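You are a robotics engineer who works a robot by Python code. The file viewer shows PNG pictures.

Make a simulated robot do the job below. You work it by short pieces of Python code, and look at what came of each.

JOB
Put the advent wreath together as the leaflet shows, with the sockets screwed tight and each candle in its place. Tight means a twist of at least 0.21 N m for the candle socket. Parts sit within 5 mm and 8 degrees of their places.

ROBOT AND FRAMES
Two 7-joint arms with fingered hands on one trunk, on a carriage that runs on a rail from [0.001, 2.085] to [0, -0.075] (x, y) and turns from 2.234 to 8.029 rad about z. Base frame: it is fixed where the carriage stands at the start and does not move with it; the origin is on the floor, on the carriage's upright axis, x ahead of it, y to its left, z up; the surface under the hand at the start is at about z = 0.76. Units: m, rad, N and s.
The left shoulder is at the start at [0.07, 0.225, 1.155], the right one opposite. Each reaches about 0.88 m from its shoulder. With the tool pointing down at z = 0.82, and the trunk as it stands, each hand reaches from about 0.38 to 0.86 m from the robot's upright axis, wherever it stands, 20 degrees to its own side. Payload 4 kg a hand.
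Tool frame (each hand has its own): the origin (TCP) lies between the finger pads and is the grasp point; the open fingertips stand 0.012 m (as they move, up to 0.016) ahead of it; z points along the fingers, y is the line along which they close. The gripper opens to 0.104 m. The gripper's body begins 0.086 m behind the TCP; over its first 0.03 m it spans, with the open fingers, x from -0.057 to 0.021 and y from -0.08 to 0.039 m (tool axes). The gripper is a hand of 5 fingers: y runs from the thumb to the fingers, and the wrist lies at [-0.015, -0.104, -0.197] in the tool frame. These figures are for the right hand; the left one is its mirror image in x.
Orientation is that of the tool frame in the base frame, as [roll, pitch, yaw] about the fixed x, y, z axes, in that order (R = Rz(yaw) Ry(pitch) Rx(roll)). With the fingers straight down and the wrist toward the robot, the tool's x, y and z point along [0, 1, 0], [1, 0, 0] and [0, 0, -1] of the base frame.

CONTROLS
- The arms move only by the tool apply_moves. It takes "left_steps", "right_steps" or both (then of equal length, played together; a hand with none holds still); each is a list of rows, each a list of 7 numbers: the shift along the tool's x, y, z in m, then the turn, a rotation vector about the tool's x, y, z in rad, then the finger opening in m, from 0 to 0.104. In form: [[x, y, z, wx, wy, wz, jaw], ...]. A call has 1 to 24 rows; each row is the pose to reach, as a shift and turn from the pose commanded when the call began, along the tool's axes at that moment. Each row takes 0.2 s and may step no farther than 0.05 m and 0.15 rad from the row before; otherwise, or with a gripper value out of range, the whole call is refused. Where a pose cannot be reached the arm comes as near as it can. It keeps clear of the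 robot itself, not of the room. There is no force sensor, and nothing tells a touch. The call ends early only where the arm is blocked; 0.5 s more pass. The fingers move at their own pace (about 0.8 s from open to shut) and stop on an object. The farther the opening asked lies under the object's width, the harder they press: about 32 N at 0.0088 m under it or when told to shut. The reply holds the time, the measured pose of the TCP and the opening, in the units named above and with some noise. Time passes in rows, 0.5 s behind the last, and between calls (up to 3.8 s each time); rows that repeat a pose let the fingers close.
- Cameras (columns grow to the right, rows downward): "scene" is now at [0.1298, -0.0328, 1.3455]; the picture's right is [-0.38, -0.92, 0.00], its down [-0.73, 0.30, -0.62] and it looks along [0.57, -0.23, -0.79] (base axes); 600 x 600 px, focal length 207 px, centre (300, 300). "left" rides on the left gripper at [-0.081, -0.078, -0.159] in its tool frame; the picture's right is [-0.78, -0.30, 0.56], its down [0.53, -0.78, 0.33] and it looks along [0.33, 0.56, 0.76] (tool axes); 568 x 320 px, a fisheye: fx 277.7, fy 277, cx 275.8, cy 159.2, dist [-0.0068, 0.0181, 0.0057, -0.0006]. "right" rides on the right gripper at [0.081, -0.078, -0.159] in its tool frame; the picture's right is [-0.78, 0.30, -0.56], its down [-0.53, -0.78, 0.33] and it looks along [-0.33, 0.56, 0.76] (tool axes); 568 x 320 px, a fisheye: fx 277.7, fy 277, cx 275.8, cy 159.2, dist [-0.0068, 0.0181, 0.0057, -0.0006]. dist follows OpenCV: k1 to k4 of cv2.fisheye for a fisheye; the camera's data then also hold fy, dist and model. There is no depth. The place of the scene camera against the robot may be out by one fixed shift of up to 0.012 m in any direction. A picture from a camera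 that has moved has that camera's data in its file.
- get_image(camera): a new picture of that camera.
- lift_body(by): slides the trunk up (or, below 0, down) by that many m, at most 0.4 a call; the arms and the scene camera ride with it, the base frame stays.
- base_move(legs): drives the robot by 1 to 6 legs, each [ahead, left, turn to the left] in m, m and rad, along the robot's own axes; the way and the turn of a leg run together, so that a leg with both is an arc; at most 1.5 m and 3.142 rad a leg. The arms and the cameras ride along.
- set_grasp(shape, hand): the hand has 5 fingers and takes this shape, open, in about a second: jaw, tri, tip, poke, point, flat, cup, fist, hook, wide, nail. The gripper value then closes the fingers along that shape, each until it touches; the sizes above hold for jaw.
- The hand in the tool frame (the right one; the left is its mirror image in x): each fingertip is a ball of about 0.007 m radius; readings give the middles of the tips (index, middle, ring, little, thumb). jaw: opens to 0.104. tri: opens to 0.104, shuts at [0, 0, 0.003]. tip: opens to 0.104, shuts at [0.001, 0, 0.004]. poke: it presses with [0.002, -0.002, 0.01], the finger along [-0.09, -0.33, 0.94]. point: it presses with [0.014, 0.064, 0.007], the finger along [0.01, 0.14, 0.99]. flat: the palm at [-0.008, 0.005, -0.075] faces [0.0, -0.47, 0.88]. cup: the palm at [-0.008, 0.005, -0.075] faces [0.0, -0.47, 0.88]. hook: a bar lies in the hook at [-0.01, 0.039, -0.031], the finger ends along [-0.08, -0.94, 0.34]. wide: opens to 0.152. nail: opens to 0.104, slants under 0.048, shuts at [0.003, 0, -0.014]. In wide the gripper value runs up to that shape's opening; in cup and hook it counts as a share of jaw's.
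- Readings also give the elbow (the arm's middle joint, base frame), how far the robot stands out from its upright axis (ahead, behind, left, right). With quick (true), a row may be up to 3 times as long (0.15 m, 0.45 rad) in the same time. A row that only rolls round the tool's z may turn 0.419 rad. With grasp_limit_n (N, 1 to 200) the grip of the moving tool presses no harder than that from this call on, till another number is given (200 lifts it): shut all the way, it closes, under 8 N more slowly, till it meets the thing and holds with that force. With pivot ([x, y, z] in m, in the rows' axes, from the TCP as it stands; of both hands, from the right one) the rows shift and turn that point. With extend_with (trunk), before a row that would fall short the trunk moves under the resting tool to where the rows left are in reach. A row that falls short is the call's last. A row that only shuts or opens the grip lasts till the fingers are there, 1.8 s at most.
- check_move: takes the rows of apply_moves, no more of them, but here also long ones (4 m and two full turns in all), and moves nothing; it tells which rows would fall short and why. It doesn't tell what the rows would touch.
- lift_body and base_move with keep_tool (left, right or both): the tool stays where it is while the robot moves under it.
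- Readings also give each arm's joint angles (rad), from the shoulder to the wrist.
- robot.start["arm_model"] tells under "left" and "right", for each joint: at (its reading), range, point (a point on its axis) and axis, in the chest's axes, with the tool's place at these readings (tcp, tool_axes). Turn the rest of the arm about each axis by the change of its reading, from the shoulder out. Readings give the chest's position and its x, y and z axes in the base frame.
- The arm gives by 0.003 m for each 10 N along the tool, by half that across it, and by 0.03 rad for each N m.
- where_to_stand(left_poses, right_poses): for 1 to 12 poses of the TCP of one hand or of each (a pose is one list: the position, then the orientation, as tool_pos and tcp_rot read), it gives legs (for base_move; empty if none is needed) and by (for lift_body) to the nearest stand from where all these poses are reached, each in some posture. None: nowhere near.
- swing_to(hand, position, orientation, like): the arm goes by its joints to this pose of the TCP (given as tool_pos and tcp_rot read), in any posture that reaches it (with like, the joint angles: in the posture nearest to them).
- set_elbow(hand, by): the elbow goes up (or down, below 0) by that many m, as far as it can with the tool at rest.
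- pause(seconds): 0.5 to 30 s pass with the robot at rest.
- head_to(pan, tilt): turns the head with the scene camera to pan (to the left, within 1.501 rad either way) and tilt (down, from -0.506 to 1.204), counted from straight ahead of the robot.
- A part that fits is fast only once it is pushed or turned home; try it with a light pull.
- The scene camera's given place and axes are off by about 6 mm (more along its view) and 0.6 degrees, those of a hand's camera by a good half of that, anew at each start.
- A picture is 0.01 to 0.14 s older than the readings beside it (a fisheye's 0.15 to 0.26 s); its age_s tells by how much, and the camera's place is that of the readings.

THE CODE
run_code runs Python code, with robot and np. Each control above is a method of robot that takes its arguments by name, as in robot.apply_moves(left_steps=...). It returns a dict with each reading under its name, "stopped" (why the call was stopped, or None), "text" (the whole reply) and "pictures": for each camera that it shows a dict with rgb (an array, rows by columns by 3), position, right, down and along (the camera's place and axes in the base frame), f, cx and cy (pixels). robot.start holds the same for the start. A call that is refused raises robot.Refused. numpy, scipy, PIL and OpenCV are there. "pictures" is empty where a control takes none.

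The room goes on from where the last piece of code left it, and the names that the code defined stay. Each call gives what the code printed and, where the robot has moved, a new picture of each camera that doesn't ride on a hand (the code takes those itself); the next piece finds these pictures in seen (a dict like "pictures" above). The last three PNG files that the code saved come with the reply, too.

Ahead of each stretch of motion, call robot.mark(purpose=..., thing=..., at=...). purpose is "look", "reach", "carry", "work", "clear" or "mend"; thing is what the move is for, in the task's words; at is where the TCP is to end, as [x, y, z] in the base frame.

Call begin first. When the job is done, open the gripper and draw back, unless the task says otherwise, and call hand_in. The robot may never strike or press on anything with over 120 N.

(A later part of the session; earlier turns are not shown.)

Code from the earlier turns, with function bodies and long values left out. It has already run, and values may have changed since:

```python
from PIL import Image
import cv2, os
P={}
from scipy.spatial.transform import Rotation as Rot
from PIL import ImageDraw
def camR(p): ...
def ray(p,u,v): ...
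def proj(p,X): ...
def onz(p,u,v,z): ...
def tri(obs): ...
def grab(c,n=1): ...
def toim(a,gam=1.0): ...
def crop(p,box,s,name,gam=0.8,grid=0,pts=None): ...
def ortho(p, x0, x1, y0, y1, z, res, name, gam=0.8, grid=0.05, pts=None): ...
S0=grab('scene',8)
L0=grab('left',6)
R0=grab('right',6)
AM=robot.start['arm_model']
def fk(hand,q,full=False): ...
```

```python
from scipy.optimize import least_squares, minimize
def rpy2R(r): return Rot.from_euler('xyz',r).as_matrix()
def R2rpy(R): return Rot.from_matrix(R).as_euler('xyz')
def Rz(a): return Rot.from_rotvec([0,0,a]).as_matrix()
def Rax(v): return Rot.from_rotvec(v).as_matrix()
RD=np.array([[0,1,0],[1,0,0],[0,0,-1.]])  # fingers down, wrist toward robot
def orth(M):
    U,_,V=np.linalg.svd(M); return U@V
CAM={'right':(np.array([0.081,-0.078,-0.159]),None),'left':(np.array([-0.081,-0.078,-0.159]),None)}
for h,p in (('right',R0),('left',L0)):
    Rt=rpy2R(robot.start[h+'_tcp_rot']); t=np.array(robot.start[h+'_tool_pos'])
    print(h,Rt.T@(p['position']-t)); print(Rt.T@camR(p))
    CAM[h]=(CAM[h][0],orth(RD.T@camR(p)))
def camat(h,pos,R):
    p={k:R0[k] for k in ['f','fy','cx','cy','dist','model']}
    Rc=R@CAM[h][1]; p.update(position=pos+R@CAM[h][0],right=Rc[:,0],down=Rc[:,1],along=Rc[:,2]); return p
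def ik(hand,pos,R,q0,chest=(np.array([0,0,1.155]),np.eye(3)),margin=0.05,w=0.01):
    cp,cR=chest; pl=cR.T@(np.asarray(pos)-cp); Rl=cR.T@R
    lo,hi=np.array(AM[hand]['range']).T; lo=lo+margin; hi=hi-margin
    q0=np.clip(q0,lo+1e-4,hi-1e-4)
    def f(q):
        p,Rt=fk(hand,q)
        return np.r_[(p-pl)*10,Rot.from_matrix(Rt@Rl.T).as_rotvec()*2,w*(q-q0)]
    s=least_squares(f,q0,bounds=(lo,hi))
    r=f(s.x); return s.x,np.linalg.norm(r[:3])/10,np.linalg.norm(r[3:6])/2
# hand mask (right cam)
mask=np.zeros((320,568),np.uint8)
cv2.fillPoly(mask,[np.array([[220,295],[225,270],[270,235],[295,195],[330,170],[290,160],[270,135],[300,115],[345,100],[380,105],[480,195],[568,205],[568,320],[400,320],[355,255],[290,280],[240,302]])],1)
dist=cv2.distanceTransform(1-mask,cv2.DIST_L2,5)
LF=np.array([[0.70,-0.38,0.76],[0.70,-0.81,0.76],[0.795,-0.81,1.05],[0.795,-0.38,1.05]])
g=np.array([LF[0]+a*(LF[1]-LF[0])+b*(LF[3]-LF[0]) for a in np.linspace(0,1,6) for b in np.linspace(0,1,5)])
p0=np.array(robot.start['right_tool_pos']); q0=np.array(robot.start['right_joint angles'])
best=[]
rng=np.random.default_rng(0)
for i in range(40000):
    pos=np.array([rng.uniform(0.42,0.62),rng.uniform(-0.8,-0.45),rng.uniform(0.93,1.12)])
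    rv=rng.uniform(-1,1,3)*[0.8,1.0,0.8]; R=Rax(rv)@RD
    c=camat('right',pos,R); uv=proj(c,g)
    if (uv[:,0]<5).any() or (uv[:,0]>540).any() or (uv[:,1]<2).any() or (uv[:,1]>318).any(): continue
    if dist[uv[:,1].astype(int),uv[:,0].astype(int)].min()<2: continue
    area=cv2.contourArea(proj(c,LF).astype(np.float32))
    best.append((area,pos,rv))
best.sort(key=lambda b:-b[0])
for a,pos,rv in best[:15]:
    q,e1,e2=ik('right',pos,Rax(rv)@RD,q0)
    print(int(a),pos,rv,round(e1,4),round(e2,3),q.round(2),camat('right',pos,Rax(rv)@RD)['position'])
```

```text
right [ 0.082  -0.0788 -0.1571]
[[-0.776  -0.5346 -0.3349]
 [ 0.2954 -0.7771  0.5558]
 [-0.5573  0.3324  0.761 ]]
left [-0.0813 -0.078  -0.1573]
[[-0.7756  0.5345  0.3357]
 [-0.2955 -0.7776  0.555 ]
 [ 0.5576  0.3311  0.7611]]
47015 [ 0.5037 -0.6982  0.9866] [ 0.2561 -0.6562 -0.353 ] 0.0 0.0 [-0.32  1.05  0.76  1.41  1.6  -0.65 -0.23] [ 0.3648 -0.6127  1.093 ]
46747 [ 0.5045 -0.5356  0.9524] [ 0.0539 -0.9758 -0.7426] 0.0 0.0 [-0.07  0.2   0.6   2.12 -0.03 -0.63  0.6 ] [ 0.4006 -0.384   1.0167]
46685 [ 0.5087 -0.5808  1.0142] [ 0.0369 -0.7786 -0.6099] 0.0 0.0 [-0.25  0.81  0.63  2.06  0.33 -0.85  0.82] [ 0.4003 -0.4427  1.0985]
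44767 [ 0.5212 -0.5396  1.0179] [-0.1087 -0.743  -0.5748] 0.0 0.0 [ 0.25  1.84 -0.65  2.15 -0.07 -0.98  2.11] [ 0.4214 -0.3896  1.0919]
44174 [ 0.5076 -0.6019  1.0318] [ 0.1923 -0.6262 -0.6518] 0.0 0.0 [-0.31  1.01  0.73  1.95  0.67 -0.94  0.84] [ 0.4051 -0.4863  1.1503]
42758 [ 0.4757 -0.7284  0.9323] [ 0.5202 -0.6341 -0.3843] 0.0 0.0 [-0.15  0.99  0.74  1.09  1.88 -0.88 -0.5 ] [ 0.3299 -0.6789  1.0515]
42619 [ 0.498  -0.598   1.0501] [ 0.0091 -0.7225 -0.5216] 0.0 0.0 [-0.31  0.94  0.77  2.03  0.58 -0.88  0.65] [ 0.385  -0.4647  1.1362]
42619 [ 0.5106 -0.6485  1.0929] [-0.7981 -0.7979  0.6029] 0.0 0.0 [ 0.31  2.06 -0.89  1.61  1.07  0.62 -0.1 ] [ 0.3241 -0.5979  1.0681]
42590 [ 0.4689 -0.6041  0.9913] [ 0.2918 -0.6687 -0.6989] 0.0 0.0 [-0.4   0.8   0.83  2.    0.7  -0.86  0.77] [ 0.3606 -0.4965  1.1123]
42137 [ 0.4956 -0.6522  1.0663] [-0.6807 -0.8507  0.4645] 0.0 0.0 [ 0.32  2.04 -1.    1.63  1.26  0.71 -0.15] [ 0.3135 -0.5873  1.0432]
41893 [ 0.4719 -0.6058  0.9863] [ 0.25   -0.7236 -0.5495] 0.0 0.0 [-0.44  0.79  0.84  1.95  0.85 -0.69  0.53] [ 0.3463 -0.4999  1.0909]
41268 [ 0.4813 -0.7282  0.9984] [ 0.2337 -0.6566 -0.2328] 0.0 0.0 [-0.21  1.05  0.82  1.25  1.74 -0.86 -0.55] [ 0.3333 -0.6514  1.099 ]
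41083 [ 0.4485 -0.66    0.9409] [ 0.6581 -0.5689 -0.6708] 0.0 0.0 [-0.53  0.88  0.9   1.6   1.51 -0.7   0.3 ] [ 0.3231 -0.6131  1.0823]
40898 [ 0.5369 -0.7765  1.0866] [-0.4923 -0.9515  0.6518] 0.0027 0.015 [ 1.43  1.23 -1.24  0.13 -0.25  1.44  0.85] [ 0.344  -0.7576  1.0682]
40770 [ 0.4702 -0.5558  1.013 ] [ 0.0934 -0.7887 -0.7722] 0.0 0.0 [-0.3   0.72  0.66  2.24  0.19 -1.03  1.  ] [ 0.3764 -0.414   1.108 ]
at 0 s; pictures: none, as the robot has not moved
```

```python
from scipy.spatial.transform import Slerp
CMD={h:[np.array(robot.start[h+'_tool_pos'],float),RD.copy(),0.104] for h in ('left','right')}
LAST={'r':robot.start}
def meas(h,r=None):
    r=r or LAST['r']; return np.array(r[h+'_tool_pos']),rpy2R(r[h+'_tcp_rot'])
def ang(Ra,Rb): return np.linalg.norm(Rot.from_matrix(Ra.T@Rb).as_rotvec())
def path(h,wps,v=0.04,w=0.12,nmin=1,ease=True,rnd=0.0):
    # wps: list of (pos,R,jaw); None keeps the last. returns list of (pos,R,jaw)
    P_=[CMD[h][0]];R_=[CMD[h][1]];J_=[CMD[h][2]]
    for p,R,j in wps:
        P_.append(P_[-1] if p is None else np.array(p,float)); R_.append(R_[-1] if R is None else R); J_.append(J_[-1] if j is None else j)
    L=[max(np.linalg.norm(P_[i+1]-P_[i])/v,ang(R_[i],R_[i+1])/w,1e-3) for i in range(len(wps))]
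    s=np.r_[0,np.cumsum(L)]; T=s[-1]
    if ease and T>2.5:
        n=max(int(np.ceil(T))+2,nmin); wt=np.ones(n); wt[0]=wt[-1]=0.35; wt[1]=wt[-2]=0.75
    else:
        n=max(int(np.ceil(T-1e-6)),nmin); wt=np.ones(n)
    ss=np.minimum(np.cumsum(wt)/wt.sum()*T,T)
    sl=Slerp(s,Rot.from_matrix(np.array(R_))); PP=np.array(P_)
    def pos(t): return np.array([np.interp(t,s,PP[:,k]) for k in range(3)])
    out=[]
    for t in ss:
        hw=min(rnd,t,T-t)
        p=pos(t) if hw<=0 else np.mean([pos(t+d) for d in np.linspace(-hw,hw,9)],0)
        out.append((p,sl(t).as_matrix(),float(np.interp(t,s,J_))))
    return out
def rows_of(h,poses):
    p0,R0_,_=CMD[h]
    return [[*map(float,R0_.T@(p-p0)),*map(float,Rot.from_matrix(R0_.T@R).as_rotvec()),float(j)] for p,R,j in poses]
def show(h,r=None):
    r=r or LAST['r']; p,R=meas(h,r)
    print(h,'t',r['time_s'],'pos',p,'err mm',((p-CMD[h][0])*1000).round(1),'rot err',Rot.from_matrix(R@CMD[h][1].T).as_rotvec().round(3),'gap',r[h+'_finger_gap'],'q',r[h+'_joint angles'],'stopped',r['stopped'])
def play(d,quiet=False,**kw):
    # d: {hand: poses}
    n=max(len(x) for x in d.values())
    d={h:list(x)+[x[-1]]*(n-len(x)) for h,x in d.items()}
    k=int(np.ceil(n/24)); step=int(np.ceil(n/k))
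    for i in range(0,n,step):
        args={h+'_steps':rows_of(h,x[i:i+step]) for h,x in d.items()}
        r=robot.apply_moves(**args,**kw); LAST['r']=r
        for h,x in d.items():
            p,R,j=x[min(i+step,n)-1]; CMD[h]=[p.copy(),R.copy(),j]
        if r['stopped']:
            print('STOPPED',r['text'])
            for h in d:
                p,R=meas(h); CMD[h][0]=p; CMD[h][1]=R
            break
    if not quiet:
        for h in d: show(h)
    return r
def go(h,wps,v=0.04,w=0.12,nmin=1,rnd=0.0,ease=True,hold=0,**kw):
    ps=path(h,wps,v,w,nmin,ease,rnd); ps=ps+[ps[-1]]*hold
    return play({h:ps},**kw)
def chk(h,wps,**kw):
    ps=path(h,wps,**kw)
    if len(ps)>24: ps=[ps[int(round(i))] for i in np.linspace(0,len(ps)-1,24)]
    r=robot.check_move(**{h+'_steps':rows_of(h,ps)}); print(r['text']); return r
Rl=Rax([0.2561,-0.6562,-0.353])@RD; pl=np.array([0.5037,-0.6982,0.9866])
chk('right',[(pl,Rl,None)])
robot.mark(purpose='look',thing='leaflet and wreath base',at=pl.tolist())
r=go('right',[(pl,Rl,None)])
print(r['text'])
R1=grab('right',8)
crop(R1,(0,0,568,320),3,'a.png',grid=20,gam=0.9)
```

```text
every row is in reach
right fingertips at the last pose, as now bent (base frame): [[0.55, -0.715, 1.018], [0.547, -0.731, 1.012], [0.541, -0.747, 1.009], [0.524, -0.762, 1.017], [0.462, -0.674, 0.952]]
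right t 2.9 pos [ 0.5046 -0.699   0.9863] err mm [ 0.9 -0.8 -0.3] rot err [-0.002 -0.005  0.   ] gap 0.1036 q [1.801, 1.799, -1.977, 1.412, 2.693, -0.239, -0.834] stopped None
time_s: 2.9
left_tool_pos: [0.621, 0.0735, 1.0548]
left_tcp_rot: [3.141, 0.0, 1.57]
left_finger_gap: 0.1036
left_shape: jaw
left_fingertips: [[-0.0064, 0.0579, 0.0035], [0.0106, 0.0592, 0.0044], [0.0279, 0.0601, 0.0001], [0.0436, 0.0569, -0.0189], [-0.0002, -0.0596, 0.002]]
left_joint angles: [1.094, 0.126, -0.553, 1.656, 0.358, -1.965, 0.611]
left_elbow: [0.3797, 0.2572, 1.0144]
right_tool_pos: [0.5046, -0.699, 0.9863]
right_tcp_rot: [2.515, -0.347, 1.317]
right_finger_gap: 0.1036
right_shape: jaw
right_fingertips: [[0.0059, 0.0575, 0.0028], [-0.0098, 0.0592, 0.0043], [-0.0286, 0.059, 0.0001], [-0.0426, 0.057, -0.0194], [0.0002, -0.0586, 0.0019]]
right_joint angles: [1.801, 1.799, -1.977, 1.412, 2.693, -0.239, -0.834]
right_elbow: [0.0179, -0.5603, 1.1319]
right joints allow a turn about the tool's z of: [0.0, -0.524]
trunk travel left (down, up): [-0.65, 0.29]
robot x, y, heading: [-0.004, -0.0031, -0.006]
stands out: [0.697, 0.228, 2.305, 0.774]
chest position: [0.0016, 0.0011, 1.1555]
chest axes: [[1.0, 0.0001, 0.0001], [-0.0001, 1.0, 0.0], [-0.0001, 0.0, 1.0]]
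head pan, tilt: [-0.391, 0.906]
at 3 s; pictures: scene, a.png
```

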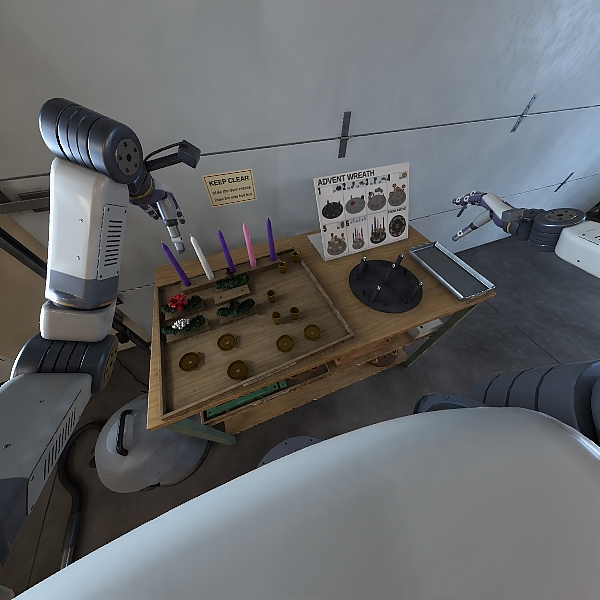

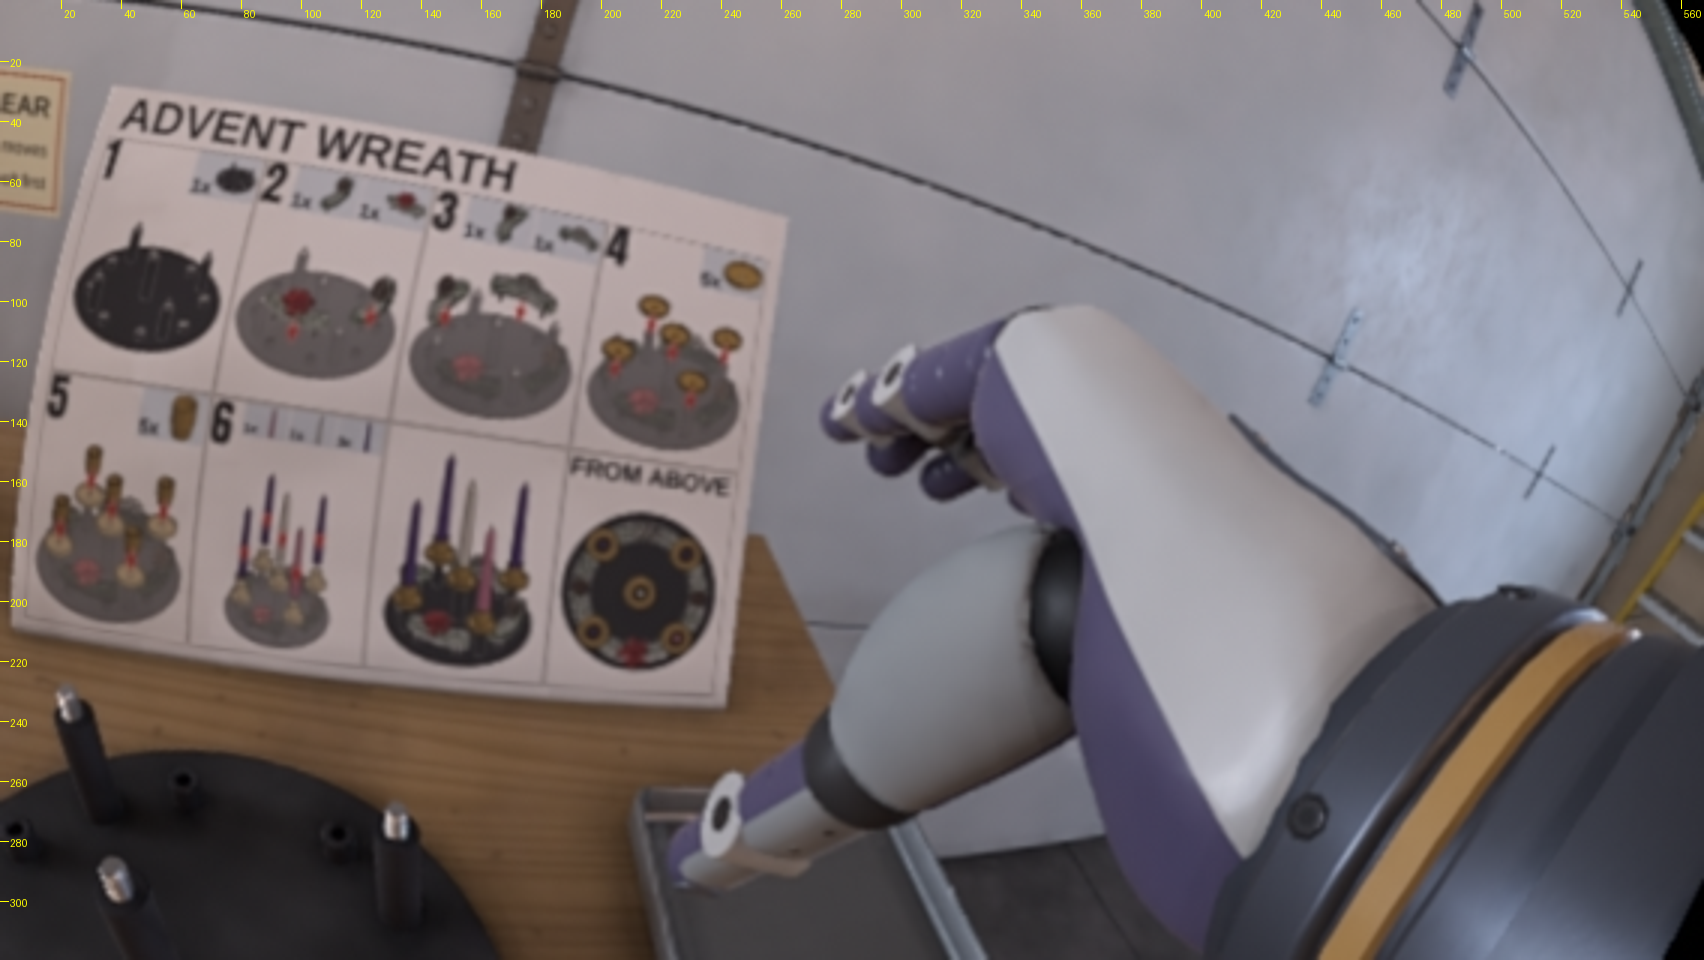

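```python
R1=grab('right',30)
from scipy.ndimage import gaussian_filter
def sharpen(a,sig=1.0,it=15):
    a=np.asarray(a,float)+1; e=a.copy()
    for _ in range(it):
        e*=gaussian_filter(a/gaussian_filter(e,(sig,sig,0)),(sig,sig,0))
    return e-1
R1s=dict(R1); R1s['rgb']=sharpen(R1['rgb'],0.9,20)*1.35
crop(R1s,(70,45,210,145),11,'a.png',gam=0.8)
crop(R1s,(120,140,250,230),12,'b.png',gam=0.8)
crop(R1s,(0,115,135,225),11,'c.png',gam=0.8)
```

```text
at 3 s; pictures: a.png, b.png, c.png
```

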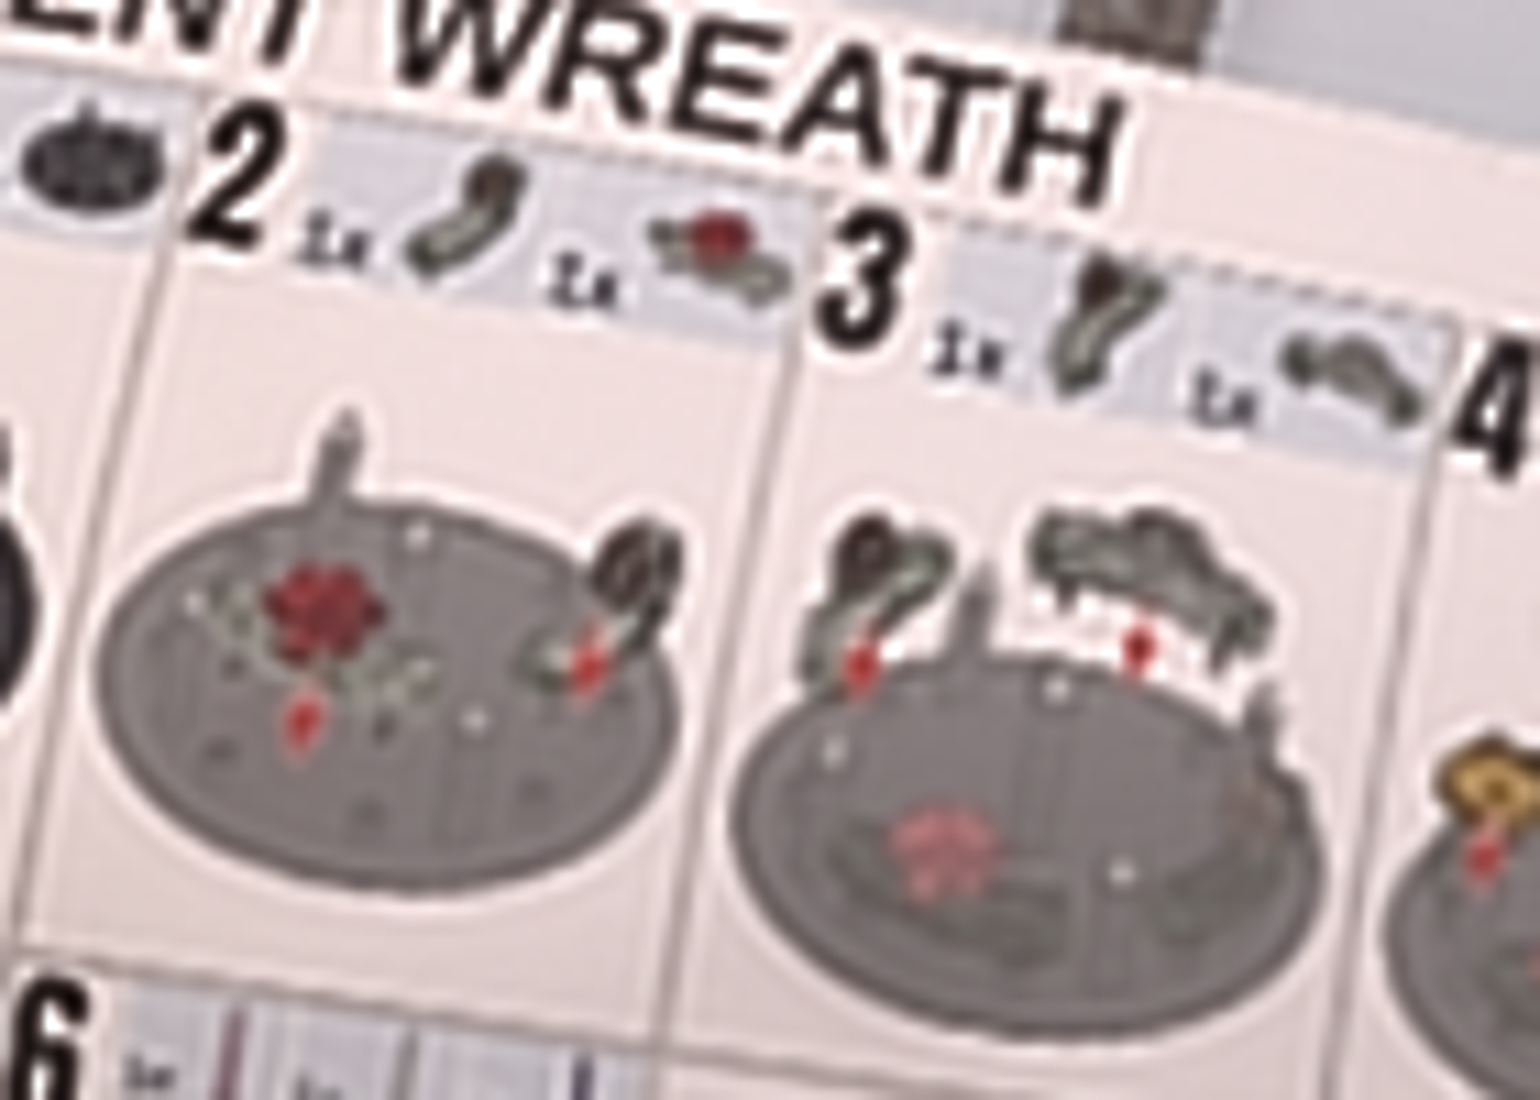

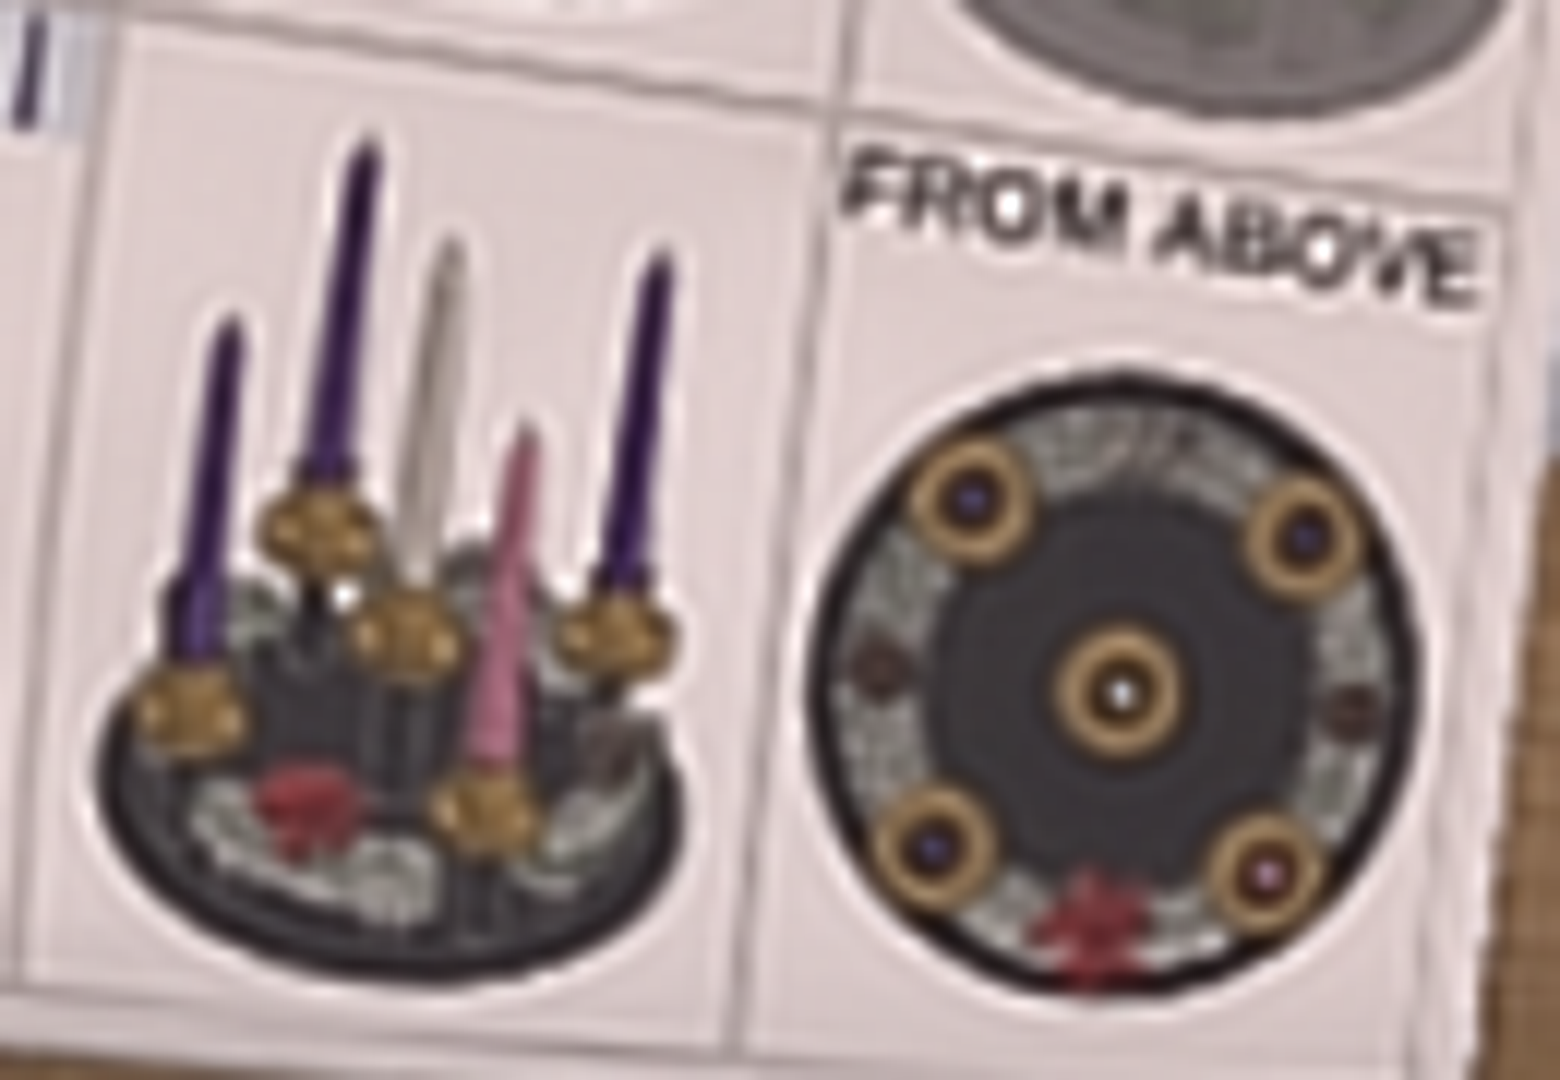

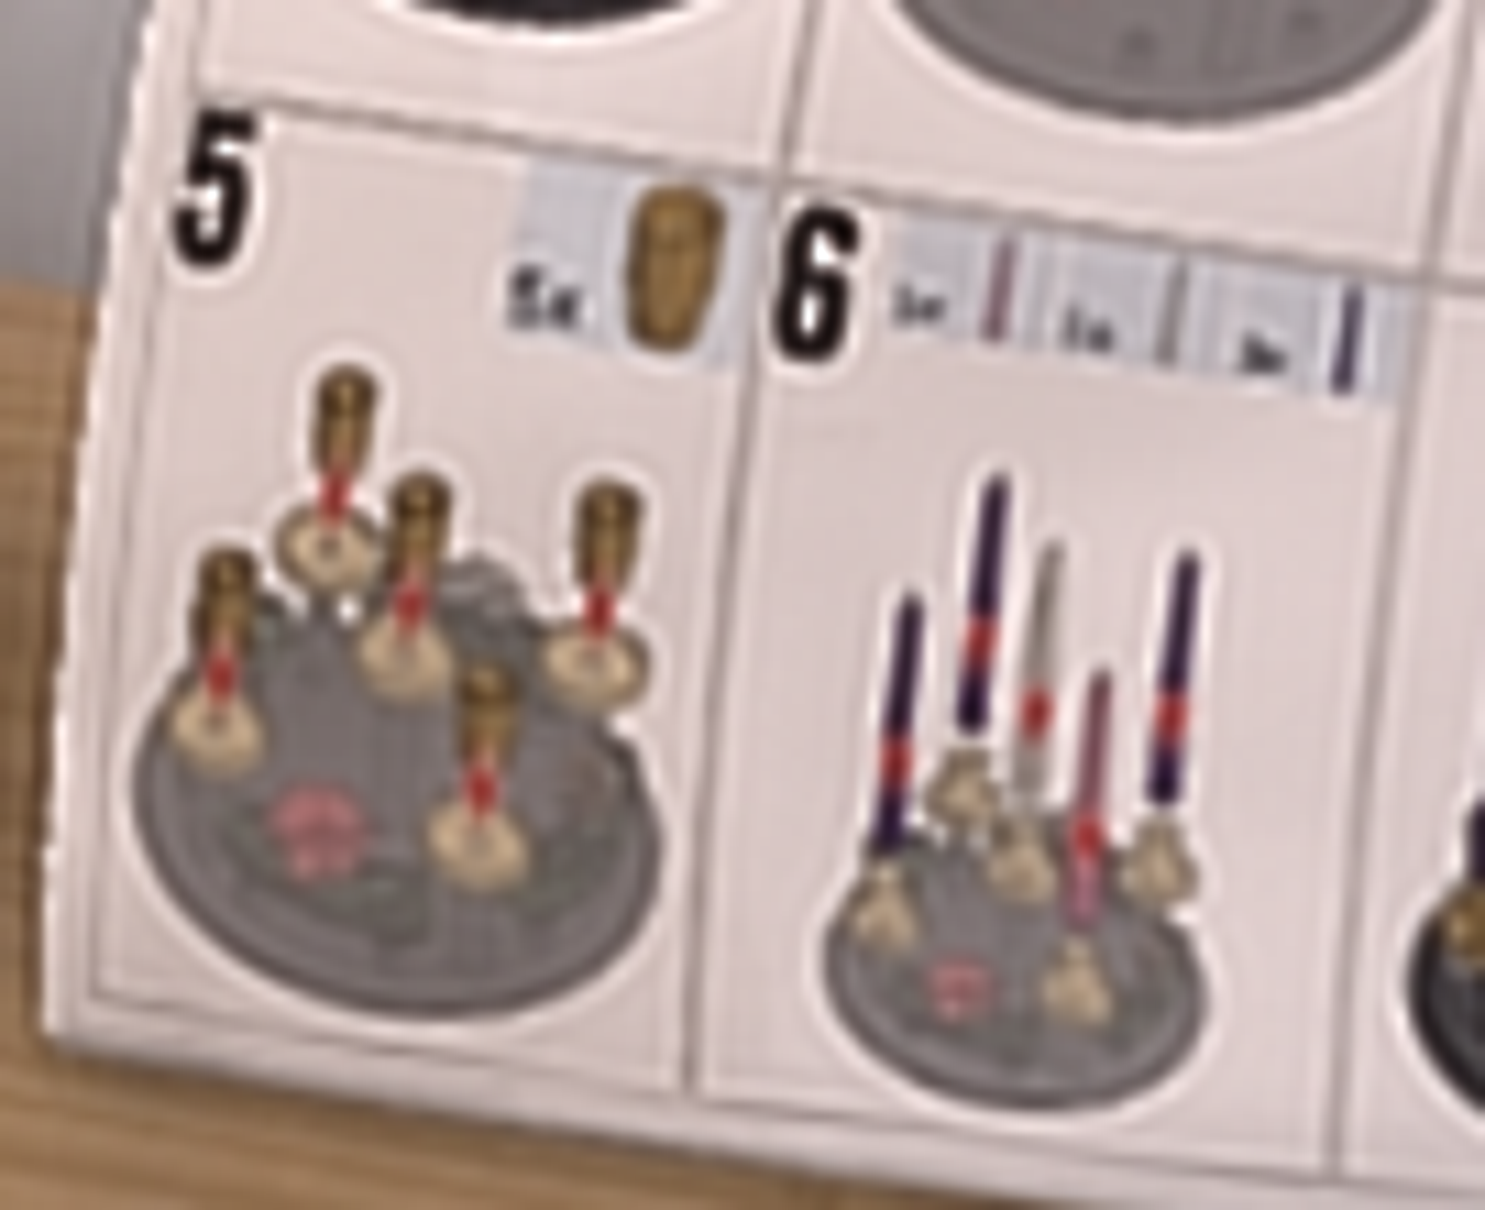

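```python
for i in range(4):
    p=robot.get_image(camera='right')['pictures']['right']; print(p['position'],p['right'],p['along'])
t,Rt=meas('right'); print(Rt.T@(R1['position']-t)); print(Rt.T@camR(R1))
print(CMD['right'][1].T@(R1['position']-CMD['right'][0])); print(CMD['right'][1].T@camR(R1))
print(fk('right',LAST['r']['right_joint angles']), Rt)
S1=grab('scene',16); L1=grab('left',16)
print(S1['position'],S1['along'],L1['position'],L1['along'])
crop(R1,(0,215,180,320),9,'a.png',grid=10,gam=0.55)
crop(S1,(150,215,320,345),9,'b.png',grid=10,gam=0.7)
crop(L1,(340,130,480,300),9,'c.png',grid=10,gam=0.6)
```

```text
[ 0.3646 -0.6119  1.0906] [-0.3214 -0.8909  0.3211] [ 0.8139 -0.4332 -0.3873]
[ 0.3646 -0.6119  1.0906] [-0.3214 -0.8909  0.3211] [ 0.8139 -0.4332 -0.3873]
[ 0.3646 -0.6119  1.0906] [-0.3214 -0.8909  0.3211] [ 0.8139 -0.4332 -0.3873]
[ 0.3646 -0.6119  1.0906] [-0.3214 -0.8909  0.3211] [ 0.8139 -0.4332 -0.3873]
[ 0.0817 -0.0798 -0.1582]
[[-0.7777 -0.5329 -0.3339]
 [ 0.2943 -0.7777  0.5556]
 [-0.5556  0.3337  0.7616]]
[ 0.0808 -0.0798 -0.1572]
[[-0.7776 -0.5339 -0.3323]
 [ 0.2931 -0.7754  0.5595]
 [-0.5563  0.3376  0.7593]]
(array([ 0.5053, -0.6975, -0.169 ]), array([[ 0.2352,  0.7347,  0.6363],
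       [ 0.9098, -0.3968,  0.1218],
       [ 0.3419,  0.5503, -0.7617]])) [[ 0.2361  0.734   0.6368]
 [ 0.9103 -0.3964  0.1194]
 [ 0.3401  0.5514 -0.7618]]
[ 0.1297 -0.0328  1.3461] [ 0.5703 -0.2348 -0.7872] [ 0.5428 -0.0077  1.2121] [ 0.5558  0.3354 -0.7608]
at 3 s; pictures: a.png, b.png, c.png
```

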